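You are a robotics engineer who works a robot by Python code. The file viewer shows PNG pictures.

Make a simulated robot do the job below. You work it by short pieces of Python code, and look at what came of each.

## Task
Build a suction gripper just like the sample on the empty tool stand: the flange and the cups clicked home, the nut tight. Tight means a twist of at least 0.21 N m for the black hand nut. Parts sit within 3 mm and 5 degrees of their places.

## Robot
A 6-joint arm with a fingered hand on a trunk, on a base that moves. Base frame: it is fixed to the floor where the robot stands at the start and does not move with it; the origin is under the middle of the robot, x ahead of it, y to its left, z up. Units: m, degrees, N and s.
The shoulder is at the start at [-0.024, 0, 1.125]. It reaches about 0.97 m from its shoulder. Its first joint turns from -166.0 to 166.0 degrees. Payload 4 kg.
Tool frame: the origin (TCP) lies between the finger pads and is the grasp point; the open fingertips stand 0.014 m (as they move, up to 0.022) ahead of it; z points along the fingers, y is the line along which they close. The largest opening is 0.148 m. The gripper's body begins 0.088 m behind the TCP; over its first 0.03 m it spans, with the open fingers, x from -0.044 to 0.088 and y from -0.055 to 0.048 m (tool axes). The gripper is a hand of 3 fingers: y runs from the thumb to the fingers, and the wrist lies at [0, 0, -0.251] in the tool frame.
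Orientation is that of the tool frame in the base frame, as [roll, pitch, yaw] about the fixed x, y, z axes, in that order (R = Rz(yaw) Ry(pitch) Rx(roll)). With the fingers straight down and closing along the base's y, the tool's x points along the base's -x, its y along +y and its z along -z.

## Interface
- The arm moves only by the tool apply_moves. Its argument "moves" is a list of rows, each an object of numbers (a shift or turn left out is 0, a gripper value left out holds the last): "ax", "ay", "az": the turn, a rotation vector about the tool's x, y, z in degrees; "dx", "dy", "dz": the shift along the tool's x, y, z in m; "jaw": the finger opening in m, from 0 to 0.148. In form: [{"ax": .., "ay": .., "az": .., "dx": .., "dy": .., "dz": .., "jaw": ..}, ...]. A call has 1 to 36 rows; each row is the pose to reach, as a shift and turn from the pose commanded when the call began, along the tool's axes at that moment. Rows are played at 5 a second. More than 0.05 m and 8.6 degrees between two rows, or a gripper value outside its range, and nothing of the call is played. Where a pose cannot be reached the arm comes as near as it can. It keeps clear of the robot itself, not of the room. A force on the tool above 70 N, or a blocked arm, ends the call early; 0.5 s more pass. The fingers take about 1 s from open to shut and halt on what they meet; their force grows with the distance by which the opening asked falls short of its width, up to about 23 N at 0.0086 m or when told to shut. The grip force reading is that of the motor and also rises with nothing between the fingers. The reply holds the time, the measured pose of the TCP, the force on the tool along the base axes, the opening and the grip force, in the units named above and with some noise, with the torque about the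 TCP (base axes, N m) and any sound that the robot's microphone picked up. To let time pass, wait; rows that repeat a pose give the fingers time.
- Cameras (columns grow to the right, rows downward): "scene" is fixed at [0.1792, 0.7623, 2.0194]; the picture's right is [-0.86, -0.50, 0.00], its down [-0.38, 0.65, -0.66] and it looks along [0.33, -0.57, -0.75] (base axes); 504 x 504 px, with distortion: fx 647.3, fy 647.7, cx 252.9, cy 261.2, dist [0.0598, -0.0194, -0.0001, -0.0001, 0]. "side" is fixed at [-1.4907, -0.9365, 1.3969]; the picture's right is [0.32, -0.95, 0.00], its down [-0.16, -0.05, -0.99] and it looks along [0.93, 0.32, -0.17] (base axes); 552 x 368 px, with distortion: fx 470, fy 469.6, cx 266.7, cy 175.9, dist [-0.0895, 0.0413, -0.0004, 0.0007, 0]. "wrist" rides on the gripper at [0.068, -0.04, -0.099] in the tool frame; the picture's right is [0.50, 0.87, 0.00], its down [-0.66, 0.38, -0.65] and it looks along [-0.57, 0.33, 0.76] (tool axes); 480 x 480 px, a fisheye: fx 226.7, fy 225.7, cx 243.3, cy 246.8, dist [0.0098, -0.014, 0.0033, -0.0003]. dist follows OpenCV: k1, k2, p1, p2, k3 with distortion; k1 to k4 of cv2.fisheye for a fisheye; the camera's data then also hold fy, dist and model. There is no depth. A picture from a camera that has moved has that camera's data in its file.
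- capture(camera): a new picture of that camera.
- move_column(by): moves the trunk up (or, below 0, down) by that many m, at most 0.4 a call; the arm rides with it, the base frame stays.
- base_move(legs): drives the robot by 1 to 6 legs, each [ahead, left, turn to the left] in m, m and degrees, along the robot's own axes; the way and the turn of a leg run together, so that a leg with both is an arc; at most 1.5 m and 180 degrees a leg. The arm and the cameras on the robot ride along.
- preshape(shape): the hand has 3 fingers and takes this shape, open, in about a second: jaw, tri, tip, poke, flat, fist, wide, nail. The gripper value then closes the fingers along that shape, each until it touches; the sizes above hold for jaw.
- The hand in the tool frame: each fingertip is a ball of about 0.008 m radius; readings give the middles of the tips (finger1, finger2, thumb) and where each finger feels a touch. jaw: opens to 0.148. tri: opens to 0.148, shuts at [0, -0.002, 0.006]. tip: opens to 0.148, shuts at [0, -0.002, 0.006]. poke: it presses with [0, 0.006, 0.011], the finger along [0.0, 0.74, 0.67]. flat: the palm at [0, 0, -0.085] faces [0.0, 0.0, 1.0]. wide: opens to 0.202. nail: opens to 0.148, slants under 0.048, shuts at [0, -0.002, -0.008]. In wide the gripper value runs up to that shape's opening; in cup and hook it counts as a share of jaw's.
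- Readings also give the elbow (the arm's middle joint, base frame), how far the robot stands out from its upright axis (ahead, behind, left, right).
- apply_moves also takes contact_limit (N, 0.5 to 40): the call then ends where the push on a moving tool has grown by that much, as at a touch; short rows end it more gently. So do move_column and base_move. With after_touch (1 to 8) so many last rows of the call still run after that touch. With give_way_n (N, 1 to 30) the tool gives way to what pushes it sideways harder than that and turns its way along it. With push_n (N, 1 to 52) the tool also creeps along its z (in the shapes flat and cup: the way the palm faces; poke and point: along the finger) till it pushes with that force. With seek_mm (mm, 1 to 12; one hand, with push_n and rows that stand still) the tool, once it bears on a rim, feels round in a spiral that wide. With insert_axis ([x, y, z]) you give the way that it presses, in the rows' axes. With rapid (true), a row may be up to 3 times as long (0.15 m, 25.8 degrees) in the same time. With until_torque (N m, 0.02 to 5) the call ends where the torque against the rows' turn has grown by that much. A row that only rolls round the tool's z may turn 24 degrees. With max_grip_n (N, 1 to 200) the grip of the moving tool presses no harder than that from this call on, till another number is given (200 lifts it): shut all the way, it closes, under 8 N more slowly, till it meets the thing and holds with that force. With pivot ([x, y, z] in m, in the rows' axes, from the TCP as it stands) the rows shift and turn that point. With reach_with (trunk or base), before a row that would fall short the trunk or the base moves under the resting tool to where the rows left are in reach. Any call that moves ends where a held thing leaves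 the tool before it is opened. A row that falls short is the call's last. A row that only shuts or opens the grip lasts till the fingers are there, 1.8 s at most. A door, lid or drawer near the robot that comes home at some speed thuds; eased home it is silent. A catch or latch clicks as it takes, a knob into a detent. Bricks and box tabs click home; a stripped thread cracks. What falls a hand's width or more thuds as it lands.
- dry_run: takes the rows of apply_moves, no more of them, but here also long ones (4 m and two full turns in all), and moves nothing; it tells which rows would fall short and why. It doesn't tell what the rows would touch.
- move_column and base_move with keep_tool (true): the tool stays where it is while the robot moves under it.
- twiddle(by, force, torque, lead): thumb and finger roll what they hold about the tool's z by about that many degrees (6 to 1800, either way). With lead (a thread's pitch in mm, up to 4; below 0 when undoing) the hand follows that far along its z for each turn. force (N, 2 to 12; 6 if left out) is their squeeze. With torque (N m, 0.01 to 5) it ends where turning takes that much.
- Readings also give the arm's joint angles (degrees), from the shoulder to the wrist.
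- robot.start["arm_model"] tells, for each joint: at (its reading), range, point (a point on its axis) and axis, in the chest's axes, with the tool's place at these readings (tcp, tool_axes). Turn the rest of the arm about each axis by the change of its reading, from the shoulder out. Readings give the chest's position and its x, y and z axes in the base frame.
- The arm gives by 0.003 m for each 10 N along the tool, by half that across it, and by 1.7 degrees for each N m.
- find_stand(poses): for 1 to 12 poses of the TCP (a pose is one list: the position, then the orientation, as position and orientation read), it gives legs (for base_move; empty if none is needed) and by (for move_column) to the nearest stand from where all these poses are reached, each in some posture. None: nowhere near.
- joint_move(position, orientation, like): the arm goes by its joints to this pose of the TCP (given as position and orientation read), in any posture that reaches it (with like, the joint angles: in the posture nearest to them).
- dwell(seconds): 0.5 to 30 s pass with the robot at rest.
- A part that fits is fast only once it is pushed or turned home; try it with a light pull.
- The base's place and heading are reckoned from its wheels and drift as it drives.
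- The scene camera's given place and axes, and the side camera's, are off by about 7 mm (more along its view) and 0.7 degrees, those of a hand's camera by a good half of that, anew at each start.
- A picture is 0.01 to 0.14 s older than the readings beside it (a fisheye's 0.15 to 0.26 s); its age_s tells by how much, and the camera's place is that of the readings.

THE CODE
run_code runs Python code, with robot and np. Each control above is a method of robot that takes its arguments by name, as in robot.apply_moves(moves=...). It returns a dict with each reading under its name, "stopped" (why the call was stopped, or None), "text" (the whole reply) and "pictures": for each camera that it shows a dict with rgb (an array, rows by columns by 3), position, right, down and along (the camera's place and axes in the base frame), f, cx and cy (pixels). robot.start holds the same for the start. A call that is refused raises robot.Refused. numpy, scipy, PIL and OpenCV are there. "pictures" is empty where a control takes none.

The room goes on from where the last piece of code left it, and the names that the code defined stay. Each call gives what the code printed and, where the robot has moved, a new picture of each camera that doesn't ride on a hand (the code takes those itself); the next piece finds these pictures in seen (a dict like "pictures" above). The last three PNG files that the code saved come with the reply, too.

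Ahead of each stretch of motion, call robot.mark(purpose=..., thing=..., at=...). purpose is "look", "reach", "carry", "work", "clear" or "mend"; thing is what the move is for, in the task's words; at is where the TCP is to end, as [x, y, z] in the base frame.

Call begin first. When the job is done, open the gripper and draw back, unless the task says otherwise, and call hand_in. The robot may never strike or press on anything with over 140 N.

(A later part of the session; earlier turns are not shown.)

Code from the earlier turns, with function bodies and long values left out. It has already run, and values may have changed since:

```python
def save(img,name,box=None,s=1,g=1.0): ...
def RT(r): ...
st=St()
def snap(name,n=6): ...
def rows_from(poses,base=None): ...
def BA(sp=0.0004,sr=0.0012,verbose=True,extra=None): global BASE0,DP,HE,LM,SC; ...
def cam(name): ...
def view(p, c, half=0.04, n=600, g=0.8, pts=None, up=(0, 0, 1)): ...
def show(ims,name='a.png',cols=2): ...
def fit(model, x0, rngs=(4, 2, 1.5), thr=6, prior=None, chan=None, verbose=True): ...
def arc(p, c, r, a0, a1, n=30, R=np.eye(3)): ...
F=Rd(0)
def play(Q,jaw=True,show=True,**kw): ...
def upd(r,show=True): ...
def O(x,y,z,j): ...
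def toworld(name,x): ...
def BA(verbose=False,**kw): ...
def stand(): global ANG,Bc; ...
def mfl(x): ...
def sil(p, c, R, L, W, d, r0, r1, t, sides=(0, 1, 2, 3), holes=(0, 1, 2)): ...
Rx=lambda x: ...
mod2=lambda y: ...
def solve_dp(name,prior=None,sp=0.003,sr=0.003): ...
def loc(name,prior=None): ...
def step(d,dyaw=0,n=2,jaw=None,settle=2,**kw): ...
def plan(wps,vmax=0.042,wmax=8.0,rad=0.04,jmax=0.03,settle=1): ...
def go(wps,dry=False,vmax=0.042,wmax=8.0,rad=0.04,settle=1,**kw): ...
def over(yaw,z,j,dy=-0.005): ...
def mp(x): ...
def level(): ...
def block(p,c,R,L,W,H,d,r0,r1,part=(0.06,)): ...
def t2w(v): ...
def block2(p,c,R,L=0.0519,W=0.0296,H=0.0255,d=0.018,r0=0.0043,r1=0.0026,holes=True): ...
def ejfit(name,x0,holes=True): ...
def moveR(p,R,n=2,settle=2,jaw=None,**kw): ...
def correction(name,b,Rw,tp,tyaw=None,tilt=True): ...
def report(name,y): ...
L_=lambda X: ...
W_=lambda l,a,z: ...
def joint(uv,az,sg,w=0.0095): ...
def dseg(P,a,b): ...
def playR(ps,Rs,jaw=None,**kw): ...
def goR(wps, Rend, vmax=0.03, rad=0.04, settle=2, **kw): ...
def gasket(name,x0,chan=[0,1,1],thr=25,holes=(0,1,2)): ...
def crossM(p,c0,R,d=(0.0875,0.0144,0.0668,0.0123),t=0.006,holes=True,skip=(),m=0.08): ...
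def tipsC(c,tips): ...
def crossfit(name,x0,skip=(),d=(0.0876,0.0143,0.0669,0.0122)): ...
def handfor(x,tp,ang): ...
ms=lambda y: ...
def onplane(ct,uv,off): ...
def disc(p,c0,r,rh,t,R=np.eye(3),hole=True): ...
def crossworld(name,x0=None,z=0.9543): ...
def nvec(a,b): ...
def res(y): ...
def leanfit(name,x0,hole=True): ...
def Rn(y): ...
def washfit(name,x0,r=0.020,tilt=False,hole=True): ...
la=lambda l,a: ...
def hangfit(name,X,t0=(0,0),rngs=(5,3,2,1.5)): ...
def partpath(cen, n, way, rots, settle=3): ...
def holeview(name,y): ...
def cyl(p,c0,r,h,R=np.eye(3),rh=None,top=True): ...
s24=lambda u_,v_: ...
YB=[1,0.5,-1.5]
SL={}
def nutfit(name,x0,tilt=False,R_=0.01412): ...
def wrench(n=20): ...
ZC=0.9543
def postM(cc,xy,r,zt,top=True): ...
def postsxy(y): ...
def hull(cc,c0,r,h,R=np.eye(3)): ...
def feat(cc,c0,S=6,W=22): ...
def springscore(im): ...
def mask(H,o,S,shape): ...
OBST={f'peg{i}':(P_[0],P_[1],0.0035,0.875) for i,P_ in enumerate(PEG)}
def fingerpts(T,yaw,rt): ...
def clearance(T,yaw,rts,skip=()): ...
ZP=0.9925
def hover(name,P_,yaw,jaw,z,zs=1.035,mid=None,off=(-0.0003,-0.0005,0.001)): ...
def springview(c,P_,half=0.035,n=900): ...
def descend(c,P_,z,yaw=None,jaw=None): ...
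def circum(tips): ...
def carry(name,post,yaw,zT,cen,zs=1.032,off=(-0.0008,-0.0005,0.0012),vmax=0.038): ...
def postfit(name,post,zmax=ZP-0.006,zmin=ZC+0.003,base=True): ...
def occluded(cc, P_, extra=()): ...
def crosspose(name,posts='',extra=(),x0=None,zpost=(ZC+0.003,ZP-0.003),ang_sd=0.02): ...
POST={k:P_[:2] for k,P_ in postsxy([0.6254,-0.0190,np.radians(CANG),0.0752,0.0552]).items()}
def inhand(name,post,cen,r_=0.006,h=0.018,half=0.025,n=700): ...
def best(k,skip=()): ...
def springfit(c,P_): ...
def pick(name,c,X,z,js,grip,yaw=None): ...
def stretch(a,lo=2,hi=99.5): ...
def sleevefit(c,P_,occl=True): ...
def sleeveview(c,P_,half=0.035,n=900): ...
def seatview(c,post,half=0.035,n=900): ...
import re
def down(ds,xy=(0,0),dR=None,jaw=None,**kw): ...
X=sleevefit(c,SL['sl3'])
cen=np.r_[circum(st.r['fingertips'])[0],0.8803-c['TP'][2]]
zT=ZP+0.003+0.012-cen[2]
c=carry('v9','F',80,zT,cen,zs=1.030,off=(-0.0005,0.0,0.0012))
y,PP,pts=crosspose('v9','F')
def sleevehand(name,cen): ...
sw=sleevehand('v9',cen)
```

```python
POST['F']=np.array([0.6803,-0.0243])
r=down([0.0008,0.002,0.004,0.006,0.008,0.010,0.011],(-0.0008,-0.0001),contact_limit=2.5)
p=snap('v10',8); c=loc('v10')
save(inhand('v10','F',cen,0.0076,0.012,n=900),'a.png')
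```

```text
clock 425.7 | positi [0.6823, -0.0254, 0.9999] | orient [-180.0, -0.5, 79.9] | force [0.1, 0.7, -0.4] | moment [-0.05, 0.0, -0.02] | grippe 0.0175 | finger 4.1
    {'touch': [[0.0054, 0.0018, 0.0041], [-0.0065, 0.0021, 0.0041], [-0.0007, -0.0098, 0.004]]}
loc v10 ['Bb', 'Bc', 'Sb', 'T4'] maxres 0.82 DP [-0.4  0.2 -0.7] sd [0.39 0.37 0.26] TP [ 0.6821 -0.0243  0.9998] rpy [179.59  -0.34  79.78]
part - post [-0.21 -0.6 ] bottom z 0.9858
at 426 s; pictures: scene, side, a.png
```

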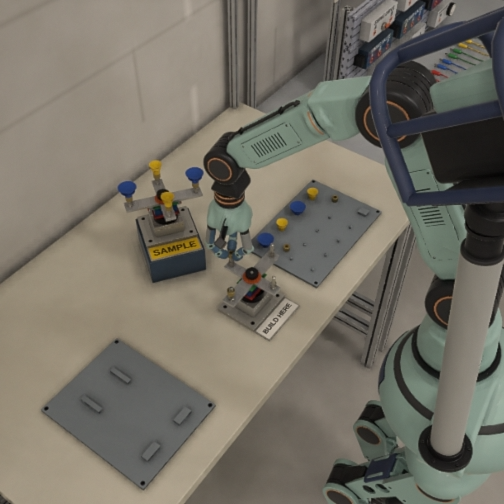

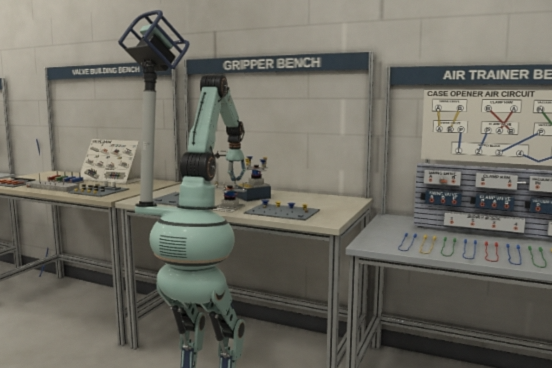

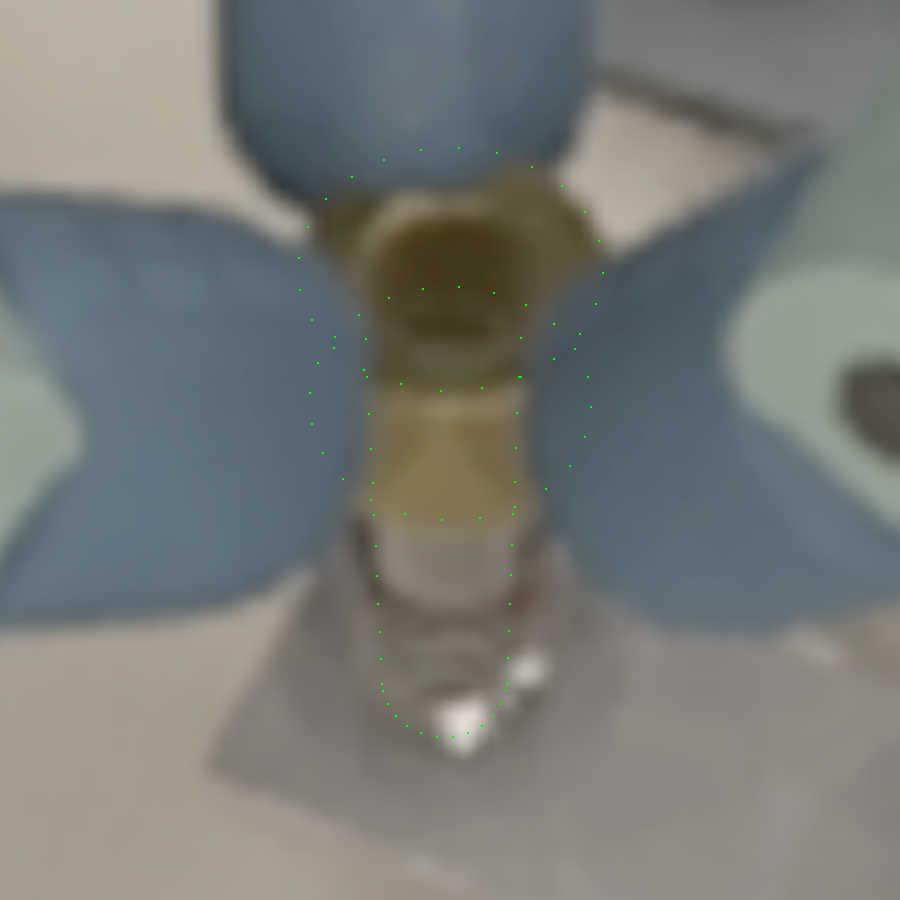

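```python
def letgo(dz=0.004,jaw=0.026):
    p0=st.cmd[0].copy(); y0=st.yaw; j0=st.jaw
    return play(np.array([[*(p0-[0,0,d]),y0,j] for d,j in ((dz*0.6,j0),(dz,j0),(dz,(jaw+j0)/2+0.002),(dz,jaw),(dz,jaw))]))
robot.mark(purpose='clear',thing='sleeve',at=[float(v) for v in st.cmd[0]-[0,0,0.004]])
r=letgo()
p=snap('v11',8); c=loc('v11'); save(seatview(c,'F'),'a.png')
```

```text
clock 427.6 | positi [0.6831, -0.0238, 0.9963] | orient [-180.0, -0.5, 79.9] | force [-0.6, 0.4, -0.2] | moment [0.02, -0.01, -0.02] | grippe 0.025 | finger 0.1
    {'mean force': [0.23, -0.06, 0.33]}
loc v11 ['Bb', 'Bc', 'Sb', 'T4'] maxres 1.08 DP [-0.8  0.6 -1.2] sd [0.37 0.38 0.28] TP [ 0.6822 -0.0242  0.9953] rpy [179.58  -0.29  79.81]
at 428 s; pictures: scene, side, a.png
```

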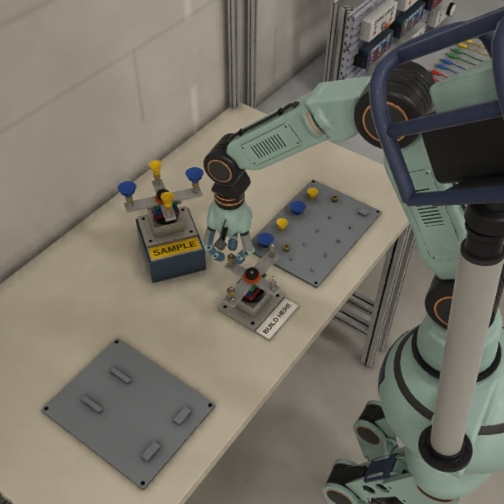

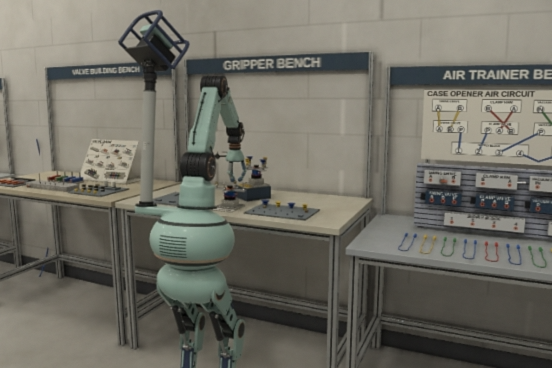

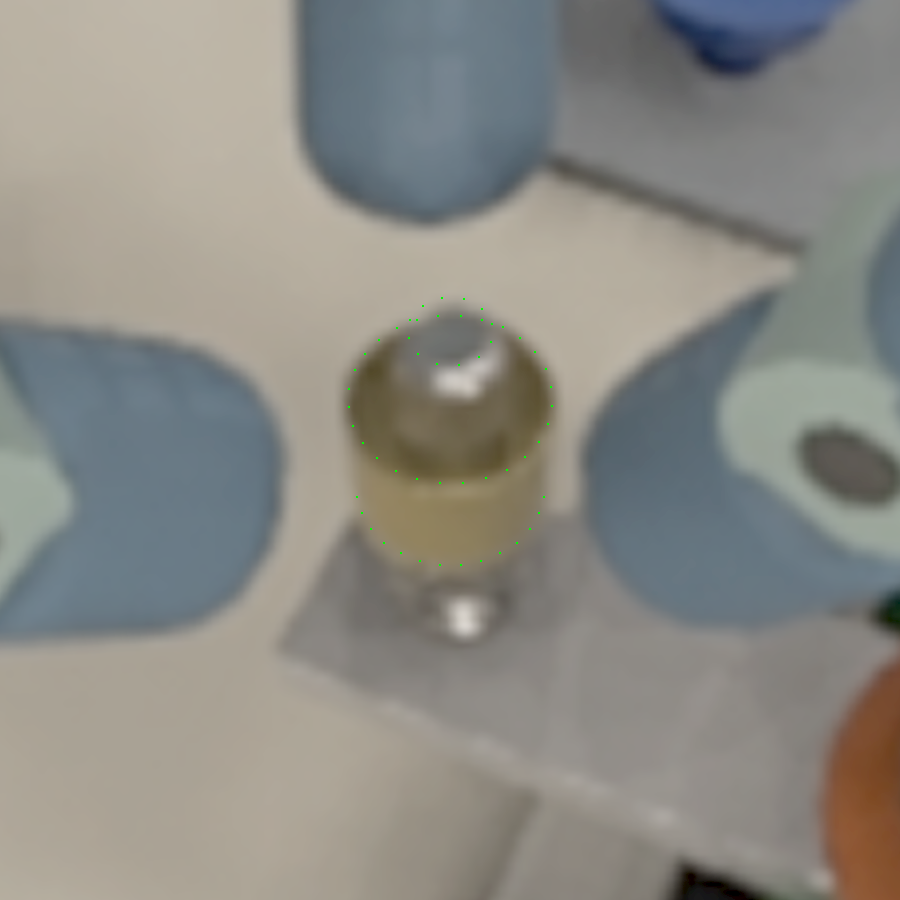

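```python
P_=SL['sl4']; print([(y_,round(clearance([P_[0],P_[1],0.8815],y_,(0.014,0.018,0.0215),('sl4',))[0]*1e3,1)) for y_ in range(78,121,6)])
robot.mark(purpose='reach',thing='sleeve',at=[float(P_[0]),float(P_[1]),0.882])
c=hover('v12',P_,108,jaw=0.026,z=0.903,zs=1.026)
X=sleevefit(c,P_); save(sleeveview(c,X,0.045),'a.png'); print(st.cmd[0])
```

```text
[(78, np.float64(-1.2)), (84, np.float64(2.8)), (90, np.float64(6.8)), (96, np.float64(6.4)), (102, np.float64(6.5)), (108, np.float64(7.6)), (114, np.float64(9.6)), (120, np.float64(7.2))]
clock 430.1 | positi [0.6357, -0.2006, 0.905] | orient [-180.0, -0.2, 107.9] | force [-0.3, 0.7, -0.1] | moment [0.0, 0.04, 0.01] | grippe 0.0252 | finger 0.1
    {'mean force': [0.33, 0.03, -0.34]}
loc v12 ['Bd', 'T3'] maxres 0.01 DP [ 0.6  0.8 -0.8] sd [0.45 0.6  0.5 ] TP [ 0.6351 -0.1989  0.9032] rpy [-179.89   -0.32  107.97]
fit n 46 med|r| 0.29 inl 0.7 [ 0.6331 -0.1999]
sleeve seen - map [-0.59 -0.76]
[ 0.6339 -0.1995  0.904 ]
at 430 s; pictures: scene, side, a.png
```

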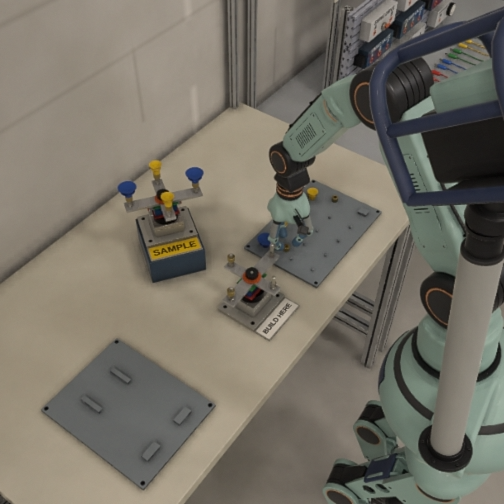

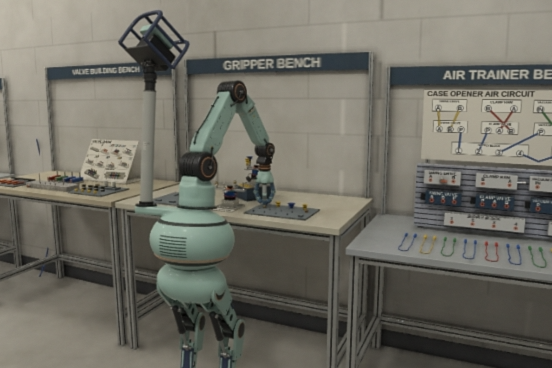

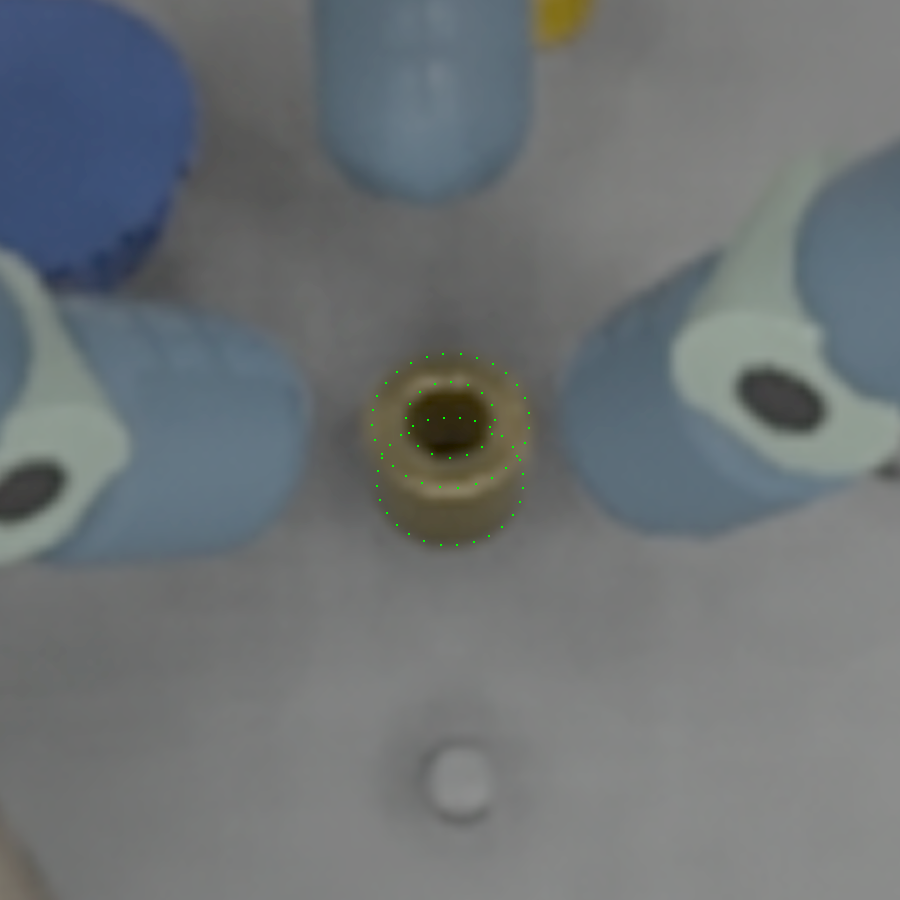

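```python
c,ok=pick('v13',c,X+[0.0004,0,0],z=0.8815,js=(0.022,0.018,0.015,0.013,0.013,0.013),grip=4,yaw=None)
cen=np.r_[circum(st.r['fingertips'])[0],0.8803-c['TP'][2]]; print(cen)
save(sleeveview(c,np.r_[(c['TP']+c['TR']@F@cen)],0.03),'a.png')
```

```text
clock 432.3 | positi [0.634, -0.2006, 0.8837] | orient [-180.0, -0.2, 107.9] | force [1.1, -0.1, 0.1] | moment [-0.01, 0.01, -0.02] | grippe 0.0205 | finger 3.7
    {'mean force': [-0.23, 0.0, 1.34], 'touch': [[0.0063, 0.0023, 0.0042], [-0.0067, 0.0028, 0.0041], [-0.0011, -0.0076, 0.0051]]}
   STOP: stopped in row 8: the held thing left the tool; the commanded pose is now the measured one
   (commanded pose taken from the reading)
(array([-0.0003,  0.0005]), np.float64(0.014255037911385519), np.float64(-0.003933333333333334))
loc v13 ['Bd'] maxres 0.00 DP [0.7 0.  0.5] sd [1.58 1.54 2.12] TP [ 0.6341 -0.2009  0.8821] rpy [-179.97   -0.39  107.99]
[-0.0003  0.0005 -0.0018]
at 432 s; pictures: scene, side, a.png
```

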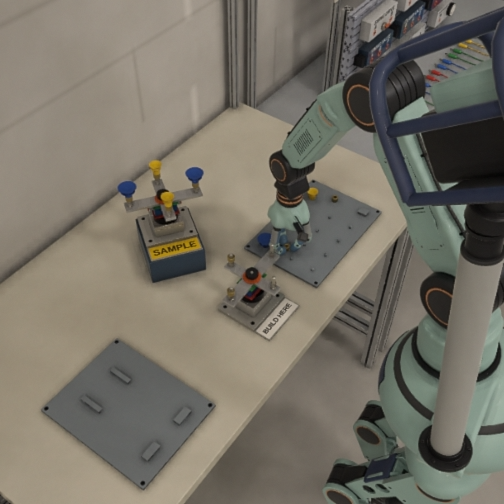

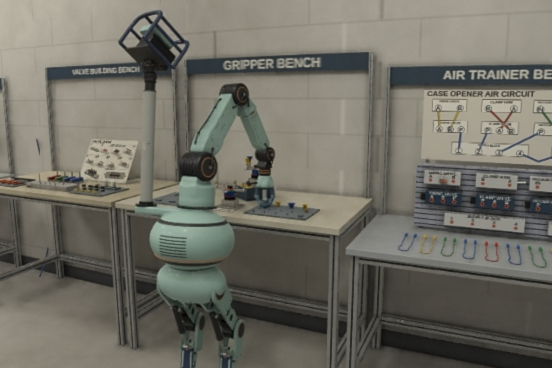

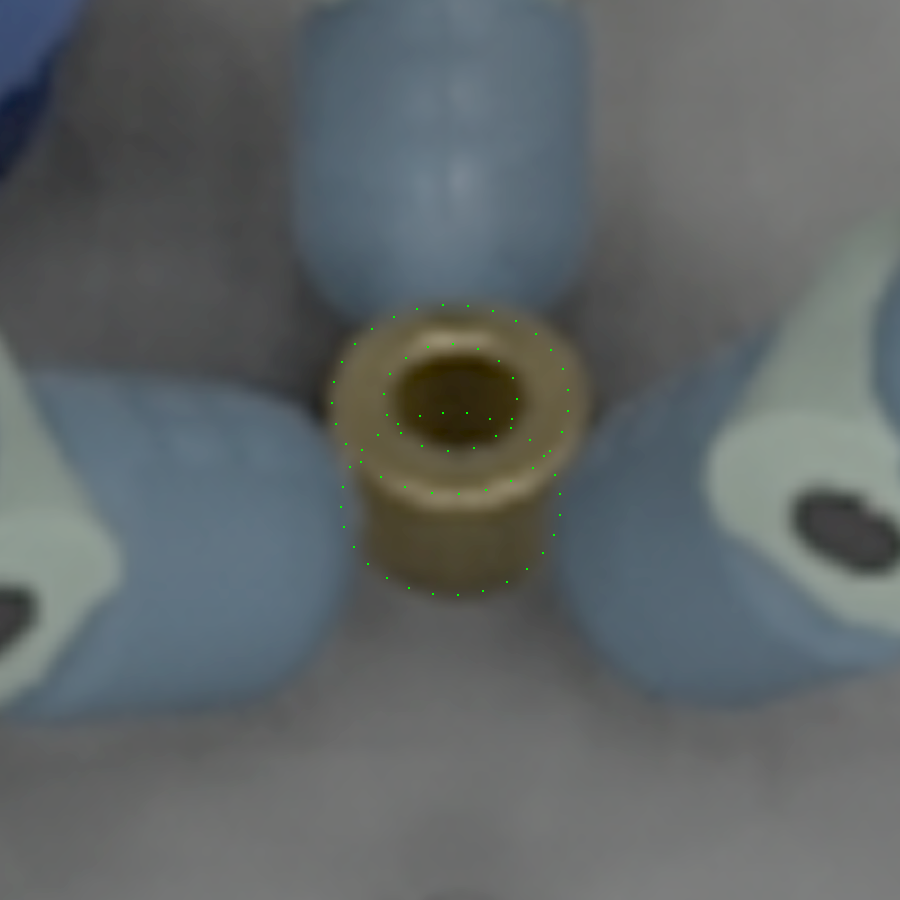

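```python
r=robot.apply_moves(moves=[dict(jaw=0.013),dict(jaw=0.013)],max_grip_n=4); upd(r); st.jaw=0.013
p=snap('v14',8); DP['v14']=DP['v13'].copy(); c=cam('v14'); print(circum(r['fingertips']))
cen=np.r_[circum(st.r['fingertips'])[0],0.8803-c['TP'][2]]; print(cen)
save(sleeveview(c,np.r_[(c['TP']+c['TR']@F@cen)],0.03),'a.png')
```

```text
clock 432.8 | positi [0.6341, -0.2006, 0.8837] | orient [-180.0, -0.2, 107.9] | force [0.4, -0.3, 0.1] | moment [-0.01, -0.02, -0.02] | grippe 0.0188 | finger 4.1
    {'mean force': [-0.01, -0.4, 0.14], 'touch': [[0.0063, 0.0019, 0.0052], [-0.0073, 0.002, 0.004], [-0.0012, -0.0091, 0.0049]]}
(array([-0.0009,  0.0011]), np.float64(0.013667149274655248), np.float64(-0.0044))
[-0.0009  0.0011 -0.0018]
at 433 s; pictures: scene, side, a.png
```

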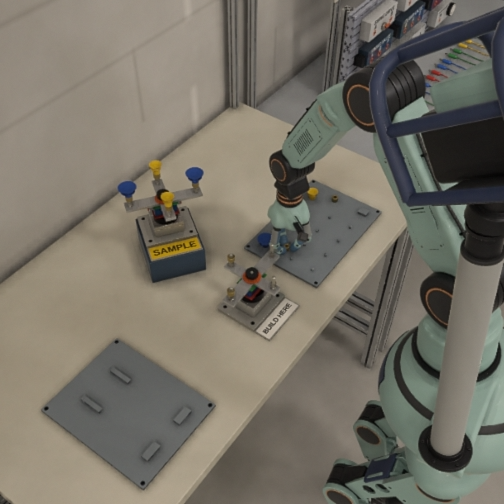

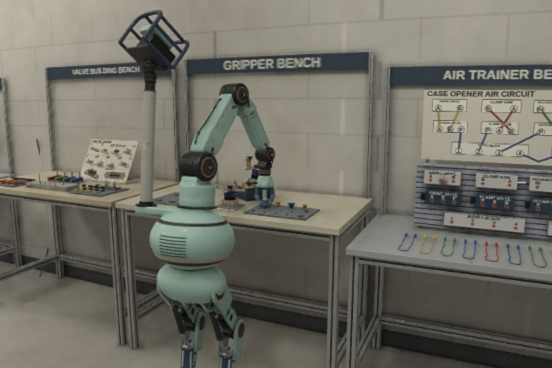

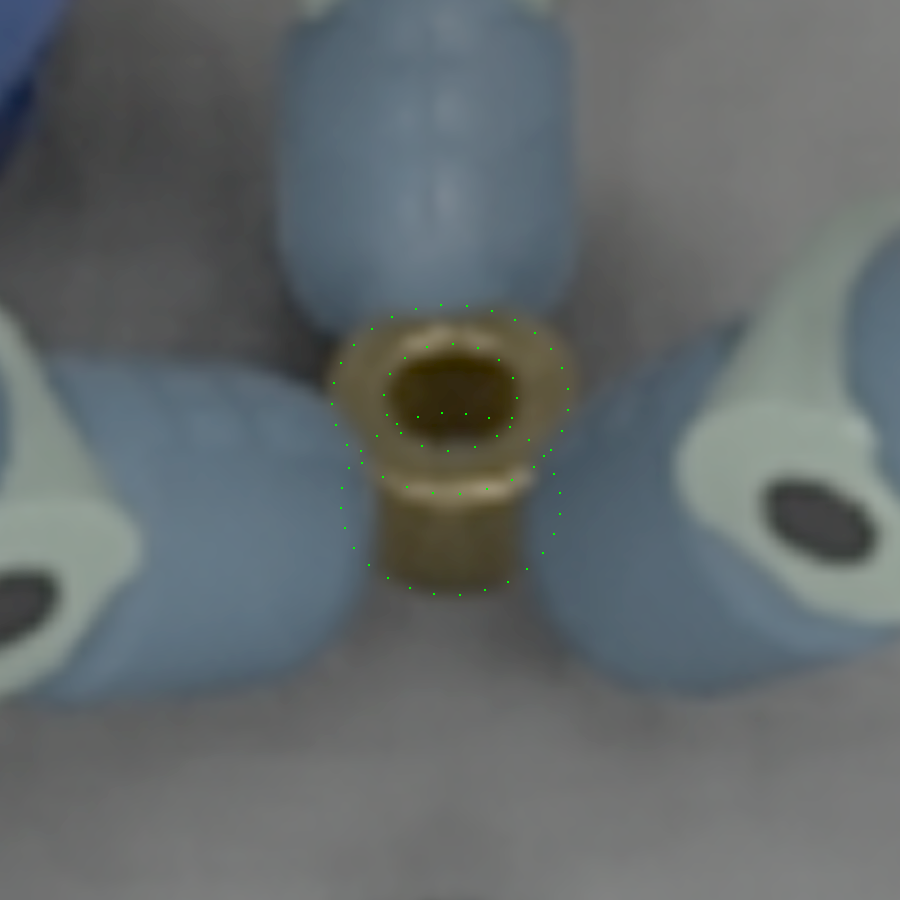

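```python
del OBST['sl4']
cen=np.array([-0.0009,0.0013,-0.0018])
zT=ZP+0.003+0.012-cen[2]
robot.mark(purpose='carry',thing='sleeve',at=[float(POST['N'][0]),float(POST['N'][1]),float(zT-0.011)])
c=carry('v15','N',95,zT,cen,zs=1.030,off=(-0.0003,0.0002,0.0012))
y,PP,pts=crosspose('v15','N')
print(PP)
sw=sleevehand('v15',cen); print('sleeve-post',(sw[:2]-PP['N'])*1e3)
show([inhand('v15','N',cen,0.0076,0.012),view(cam('v15'),np.r_[0.59,-0.015,ZC],0.07,700,0.6,pts)])
```

```text
clock 435.9 | positi [0.5709, -0.013, 1.0103] | orient [-179.6, 0.0, 95.3] | force [-0.4, -0.1, -0.1] | moment [0.02, 0.01, 0.0] | grippe 0.0181 | finger 2.4
    {'mean force': [-0.42, 0.08, 0.09], 'touch': [[0.0054, 0.0025, 0.0056], [-0.0069, 0.0027, 0.0044], [-0.0003, -0.0094, 0.0048]]}
loc v15 ['Bb', 'T1', 'T4'] maxres 0.32 DP [ 1.2  0.4 -1.2] sd [0.4  0.45 0.59] TP [ 0.5724 -0.0127  1.0086] rpy [-179.6     0.26   95.55]
fit n 62 med|r| 0.29 inl 0.66 [ 0.6256 -0.0183  1.4779]
cross [0.22 0.47] 84.68
{'L': array([0.6326, 0.0565]), 'R': array([ 0.6186, -0.0932]), 'F': array([ 0.6806, -0.0234]), 'N': array([ 0.5707, -0.0132])}
fit n 27 med|r| 0.26 inl 0.7 [ 0.5707 -0.0137]
sleeve-post [ 0.0417 -0.5179]
part - post [0.78 0.2 ] bottom z 0.9948
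at 436 s; pictures: scene, side, a.png
```

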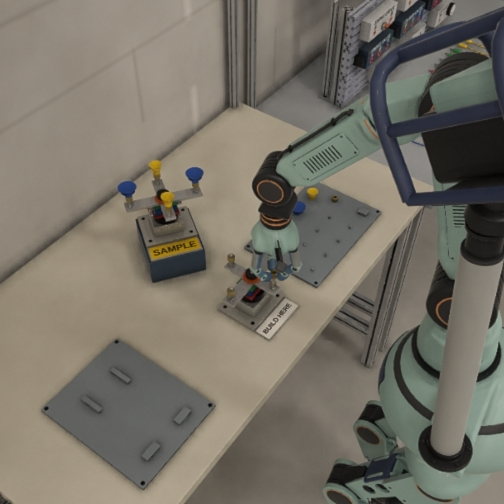

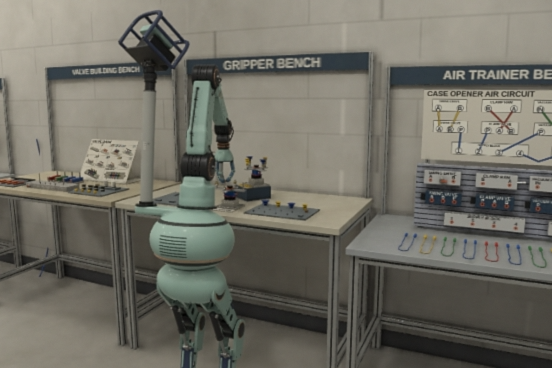

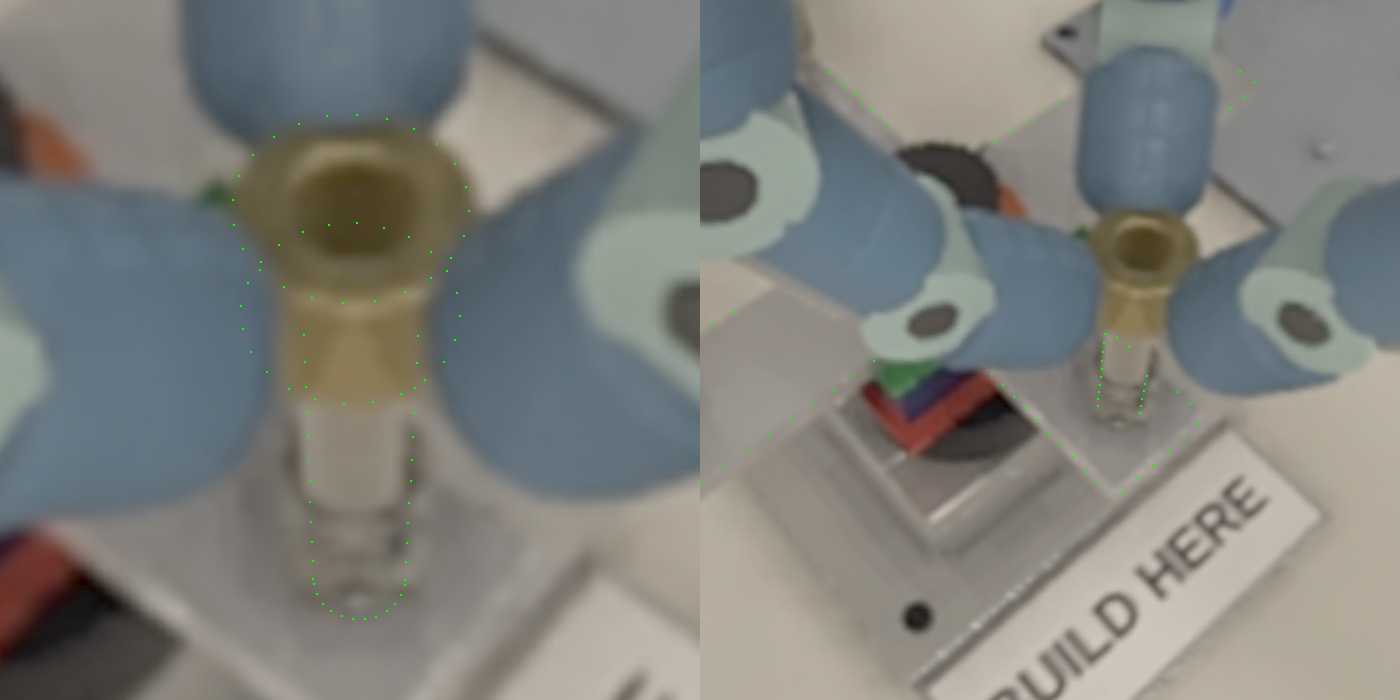

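```python
r=down([0.001,0.003,0.005,0.007,0.009,0.010],(0.0,0.0003),contact_limit=2.5)
p=snap('v16',8); c=loc('v16')
save(inhand('v16','N',cen,0.0076,0.012,n=900),'a.png')
```

```text
clock 437.5 | positi [0.5722, -0.0136, 1.0031] | orient [-179.8, 0.1, 94.9] | force [0.7, 0.1, -0.3] | moment [0.0, -0.02, -0.01] | grippe 0.0157 | finger 3.7
   STOP: stopped in row 6: the held thing left the tool; the commanded pose is now the measured one
loc v16 ['Bb', 'Sb', 'T1'] maxres 0.11 DP [1.  0.3 0.6] sd [0.24 0.32 0.78] TP [ 0.5719 -0.0128  1.0021] rpy [-179.76    0.12   94.81]
part - post [0.32 0.13] bottom z 0.9883
at 438 s; pictures: scene, side, a.png
```

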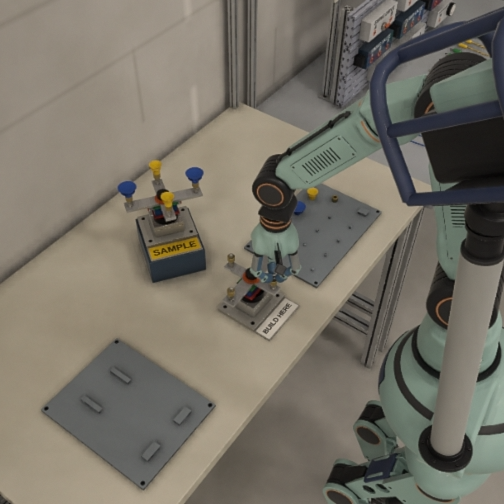

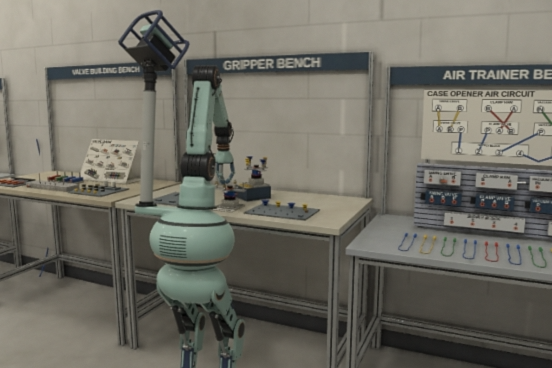

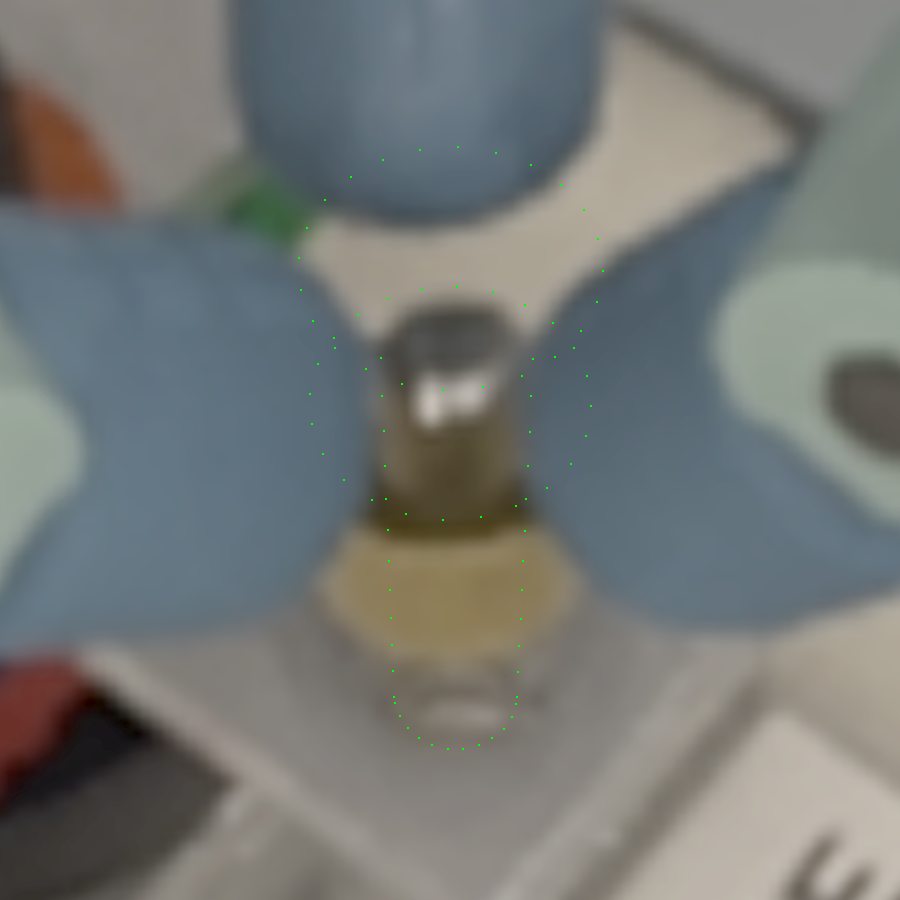

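```python
P_=SL['sl1']
robot.mark(purpose='reach',thing='sleeve',at=[float(P_[0]),float(P_[1]),0.882])
c=hover('v17',P_,96,jaw=0.026,z=0.903,zs=1.026)
X=sleevefit(c,P_); save(sleeveview(c,X,0.045),'a.png'); print(st.cmd[0])
```

```text
clock 441.1 | positi [0.6065, -0.4187, 0.9046] | orient [179.6, 0.1, 95.9] | force [0.2, -0.2, -0.8] | moment [0.0, -0.03, -0.02] | grippe 0.0264 | finger 0.0
    {'mean force': [-0.19, 0.17, -0.1]}
loc v17 ['T2', 'T3'] maxres 0.01 DP [0.7 0.7 0. ] sd [0.31 0.16 0.19] TP [ 0.6075 -0.4167  0.9033] rpy [179.77   0.13  96.04]
fit n 46 med|r| 0.22 inl 0.83 [ 0.6072 -0.416 ]
sleeve seen - map [0.09 0.76]
[ 0.6073 -0.4172  0.904 ]
at 441 s; pictures: scene, side, a.png
```

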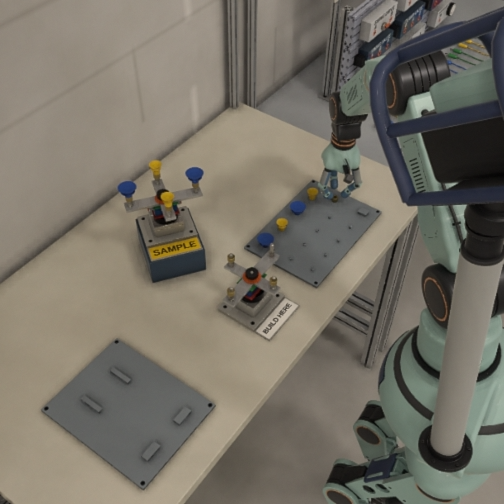

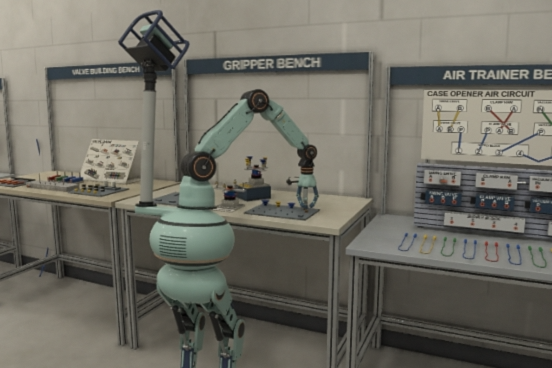

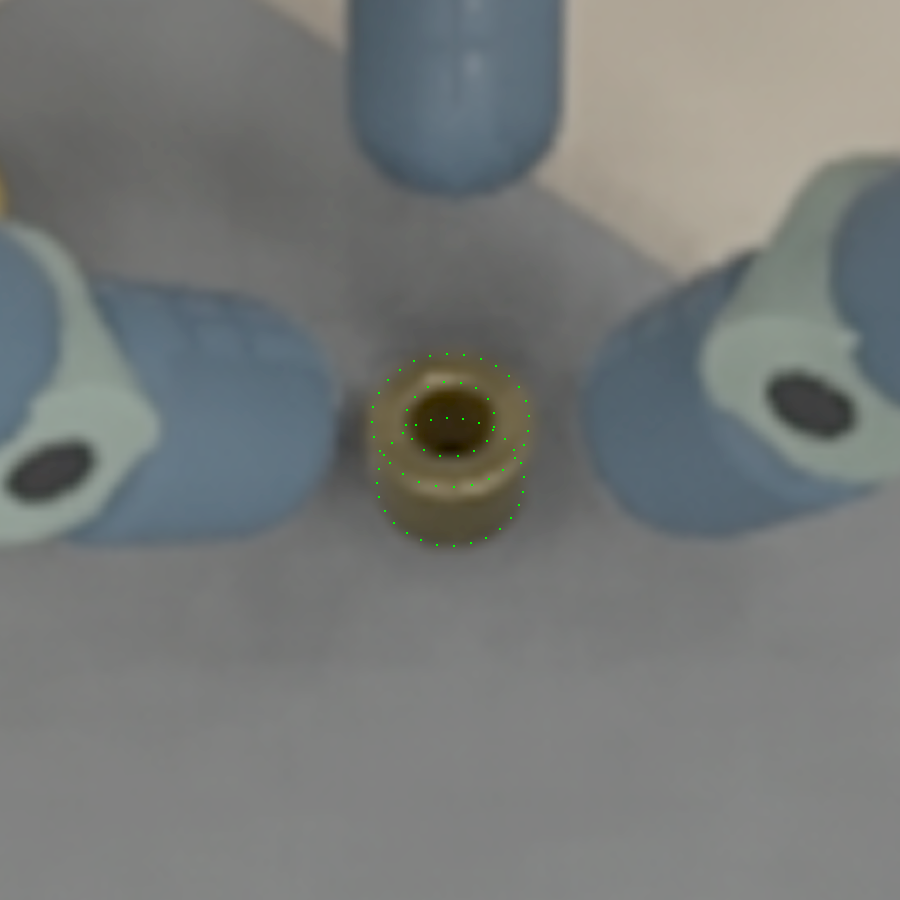

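```python
c,ok=pick('v18',c,X,z=0.8810,js=(0.022,0.018,0.015,0.013,0.013,0.013),grip=4,yaw=None)
cen=np.r_[circum(st.r['fingertips'])[0],0.8803-c['TP'][2]]; print(cen)
save(sleeveview(c,np.r_[(c['TP']+c['TR']@F@cen)],0.03),'a.png')
```

```text
clock 443.4 | positi [0.6056, -0.4155, 0.8826] | orient [179.6, 0.1, 95.9] | force [-0.3, -0.2, 0.2] | moment [0.02, 0.03, -0.01] | grippe 0.0215 | finger 4.1
    {'mean force': [0.14, 0.21, 1.13], 'touch': [[0.0058, 0.003, 0.0045], [-0.0069, 0.0031, 0.0044], [0.002, -0.0118, 0.0074]]}
   STOP: stopped in row 9: the held thing left the tool; the commanded pose is now the measured one
   (commanded pose taken from the reading)
(array([-0.0002,  0.0014]), np.float64(0.014728730531416323), np.float64(-0.0045))
loc v18 ['T2', 'T3'] maxres 0.03 DP [-0.1  0.4 -0.9] sd [0.3  0.12 0.17] TP [ 0.6074 -0.415   0.8806] rpy [179.8    0.14  96.05]
[-0.0002  0.0014 -0.0003]
at 443 s; pictures: scene, side, a.png
```

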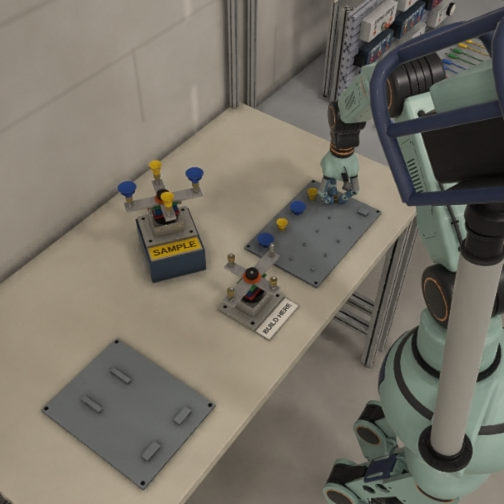

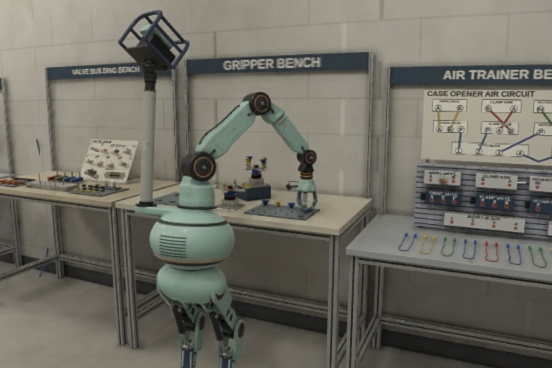

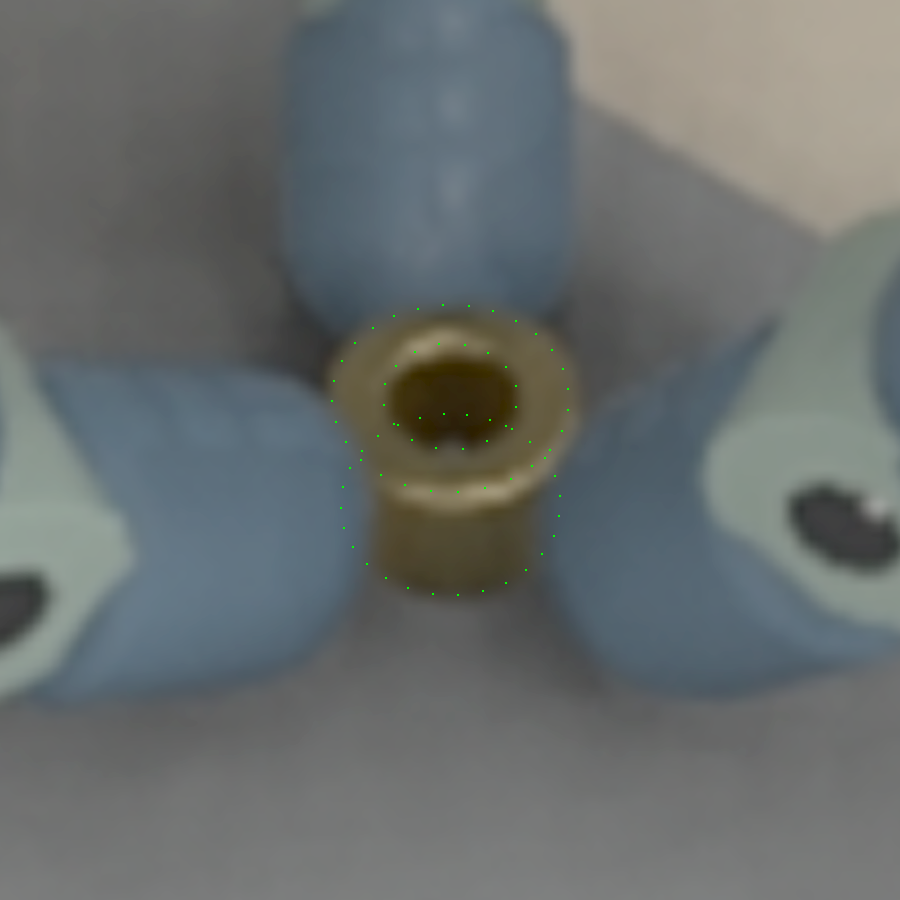

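```python
r=robot.apply_moves(moves=[dict(jaw=0.0115)],max_grip_n=4); upd(r); st.jaw=0.0115
cen=np.r_[circum(st.r['fingertips'])[0],-0.0008]; print(cen)
assert r['stopped'] is None and r['gripper_width']>0.016
del OBST['sl1']
cen[:2]=0.5*cen[:2]+0.5*np.array([-0.0005,0.0014])
zT=ZP+0.003+0.012-cen[2]
robot.mark(purpose='carry',thing='sleeve',at=[float(POST['R'][0]),float(POST['R'][1]),float(zT-0.011)])
c=carry('v19','R',75,zT,cen,zs=1.030,off=(-0.0008,-0.0002,0.0012))
y,PP,pts=crosspose('v19','R')
print(PP)
sw=sleevehand('v19',cen); print('sleeve-post',(sw[:2]-PP['R'])*1e3)
show([inhand('v19','R',cen,0.0076,0.012),view(cam('v19'),np.r_[0.62,-0.07,ZC],0.07,700,0.6,pts)])
```

```text
clock 444.0 | positi [0.6057, -0.4155, 0.8827] | orient [179.6, 0.1, 95.9] | force [1.0, 0.4, 0.3] | moment [0.02, 0.0, -0.05] | grippe 0.0187 | finger 4.3
    {'mean force': [0.0, 0.25, 0.58], 'touch': [[0.0056, 0.0016, 0.0049], [-0.0076, 0.0029, 0.004], [0.0008, -0.009, 0.0046]]}
[-0.001   0.0013 -0.0008]
clock 448.1 | positi [0.6193, -0.0943, 1.0093] | orient [180.0, 0.0, 75.0] | force [-0.4, 0.1, -0.1] | moment [0.03, 0.02, -0.01] | grippe 0.0186 | finger 4.1
    {'mean force': [0.08, 0.03, -0.45], 'touch': [[0.006, 0.0027, 0.0039], [-0.0079, 0.0028, 0.0039], [0.0011, -0.0092, 0.005]]}
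loc v19 ['Ba', 'Bb', 'Bd', 'Sa', 'Sd', 'T4'] maxres 0.51 DP [-1.6 -1.  -1. ] sd [0.23 0.36 0.25] TP [ 0.6194 -0.0943  1.0076] rpy [179.64  -0.28  75.  ]
fit n 116 med|r| 0.32 inl 0.72 [ 0.6249 -0.0195  1.4795]
cross [-0.52 -0.66] 84.77
{'L': array([0.6317, 0.0554]), 'R': array([ 0.618 , -0.0944]), 'F': array([ 0.6798, -0.0245]), 'N': array([ 0.5699, -0.0144])}
fit n 32 med|r| 0.16 inl 0.81 [ 0.6181 -0.0935]
sleeve-post [0.0606 0.8412]
part - post [-0.34 -0.45] bottom z 0.9948
at 448 s; pictures: scene, side, a.png
```

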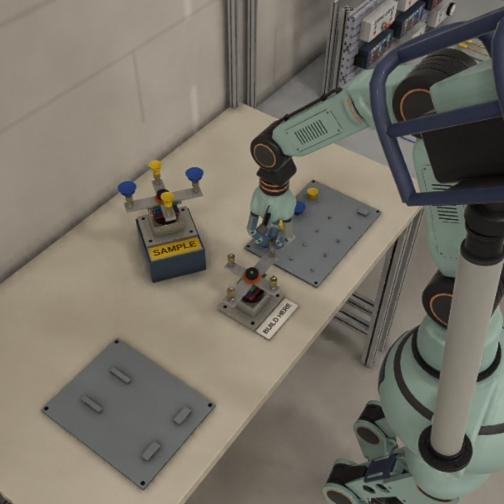

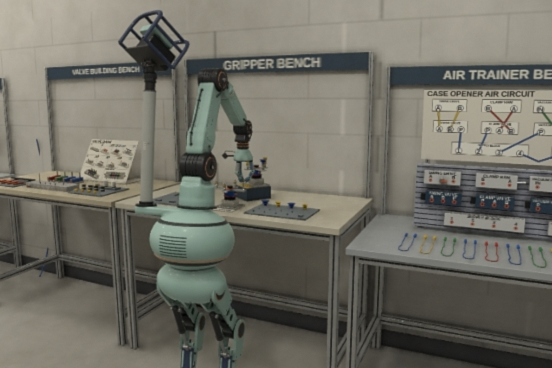

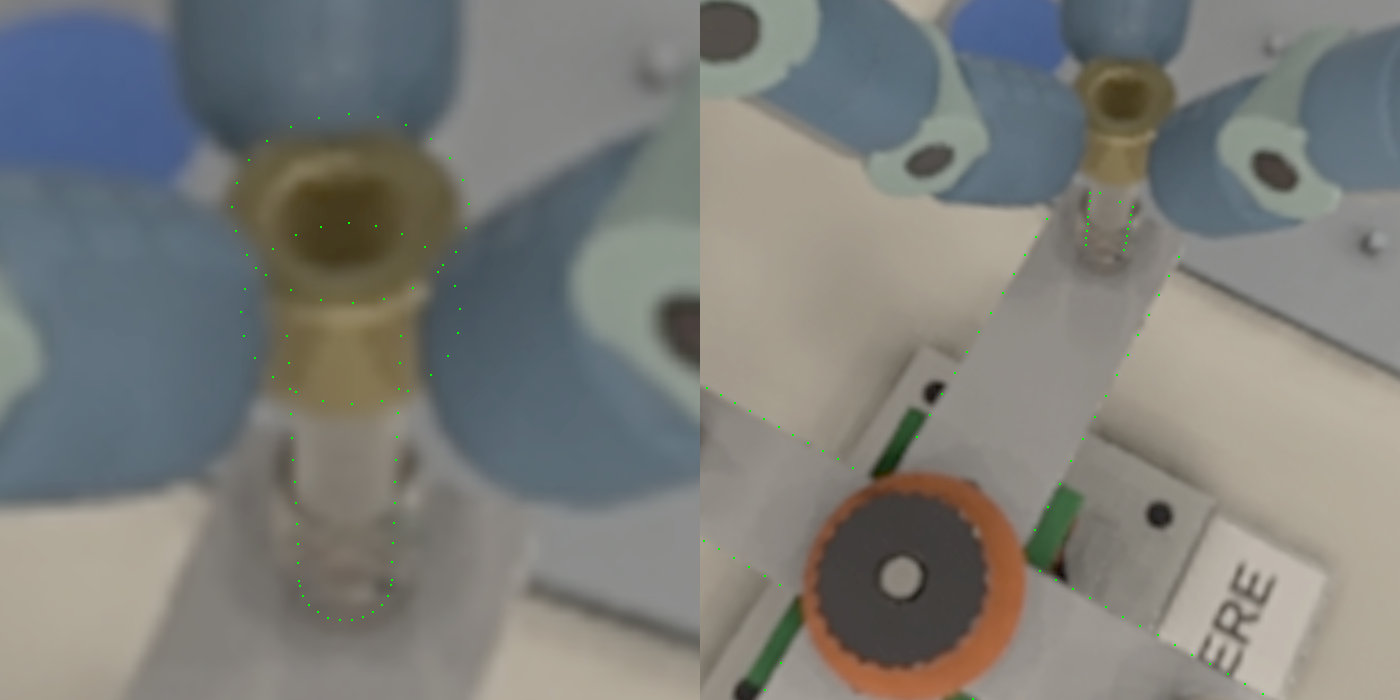

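```python
r=down([0.001,0.003,0.005,0.007,0.0085],(0.0,0.0),contact_limit=2.5)
p=snap('v20',8); c=loc('v20')
save(inhand('v20','R',cen,0.0076,0.012,n=900),'a.png')
```

```text
clock 449.6 | positi [0.6206, -0.0939, 1.001] | orient [180.0, 0.1, 75.0] | force [0.0, 0.0, 0.1] | moment [0.01, 0.02, 0.01] | grippe 0.0172 | finger 4.1
    {'touch': [[0.0058, 0.0036, 0.0036], [-0.0065, 0.0019, 0.0046], [0.0015, -0.0089, 0.0033]]}
loc v20 ['Ba', 'Bb', 'Sa', 'Sd', 'T4'] maxres 0.11 DP [0.2 0.4 0.2] sd [0.2  0.31 0.21] TP [ 0.6195 -0.0944  0.9994] rpy [179.76  -0.27  75.04]
part - post [-0.16 -0.56] bottom z 0.9866
at 450 s; pictures: scene, side, a.png
```

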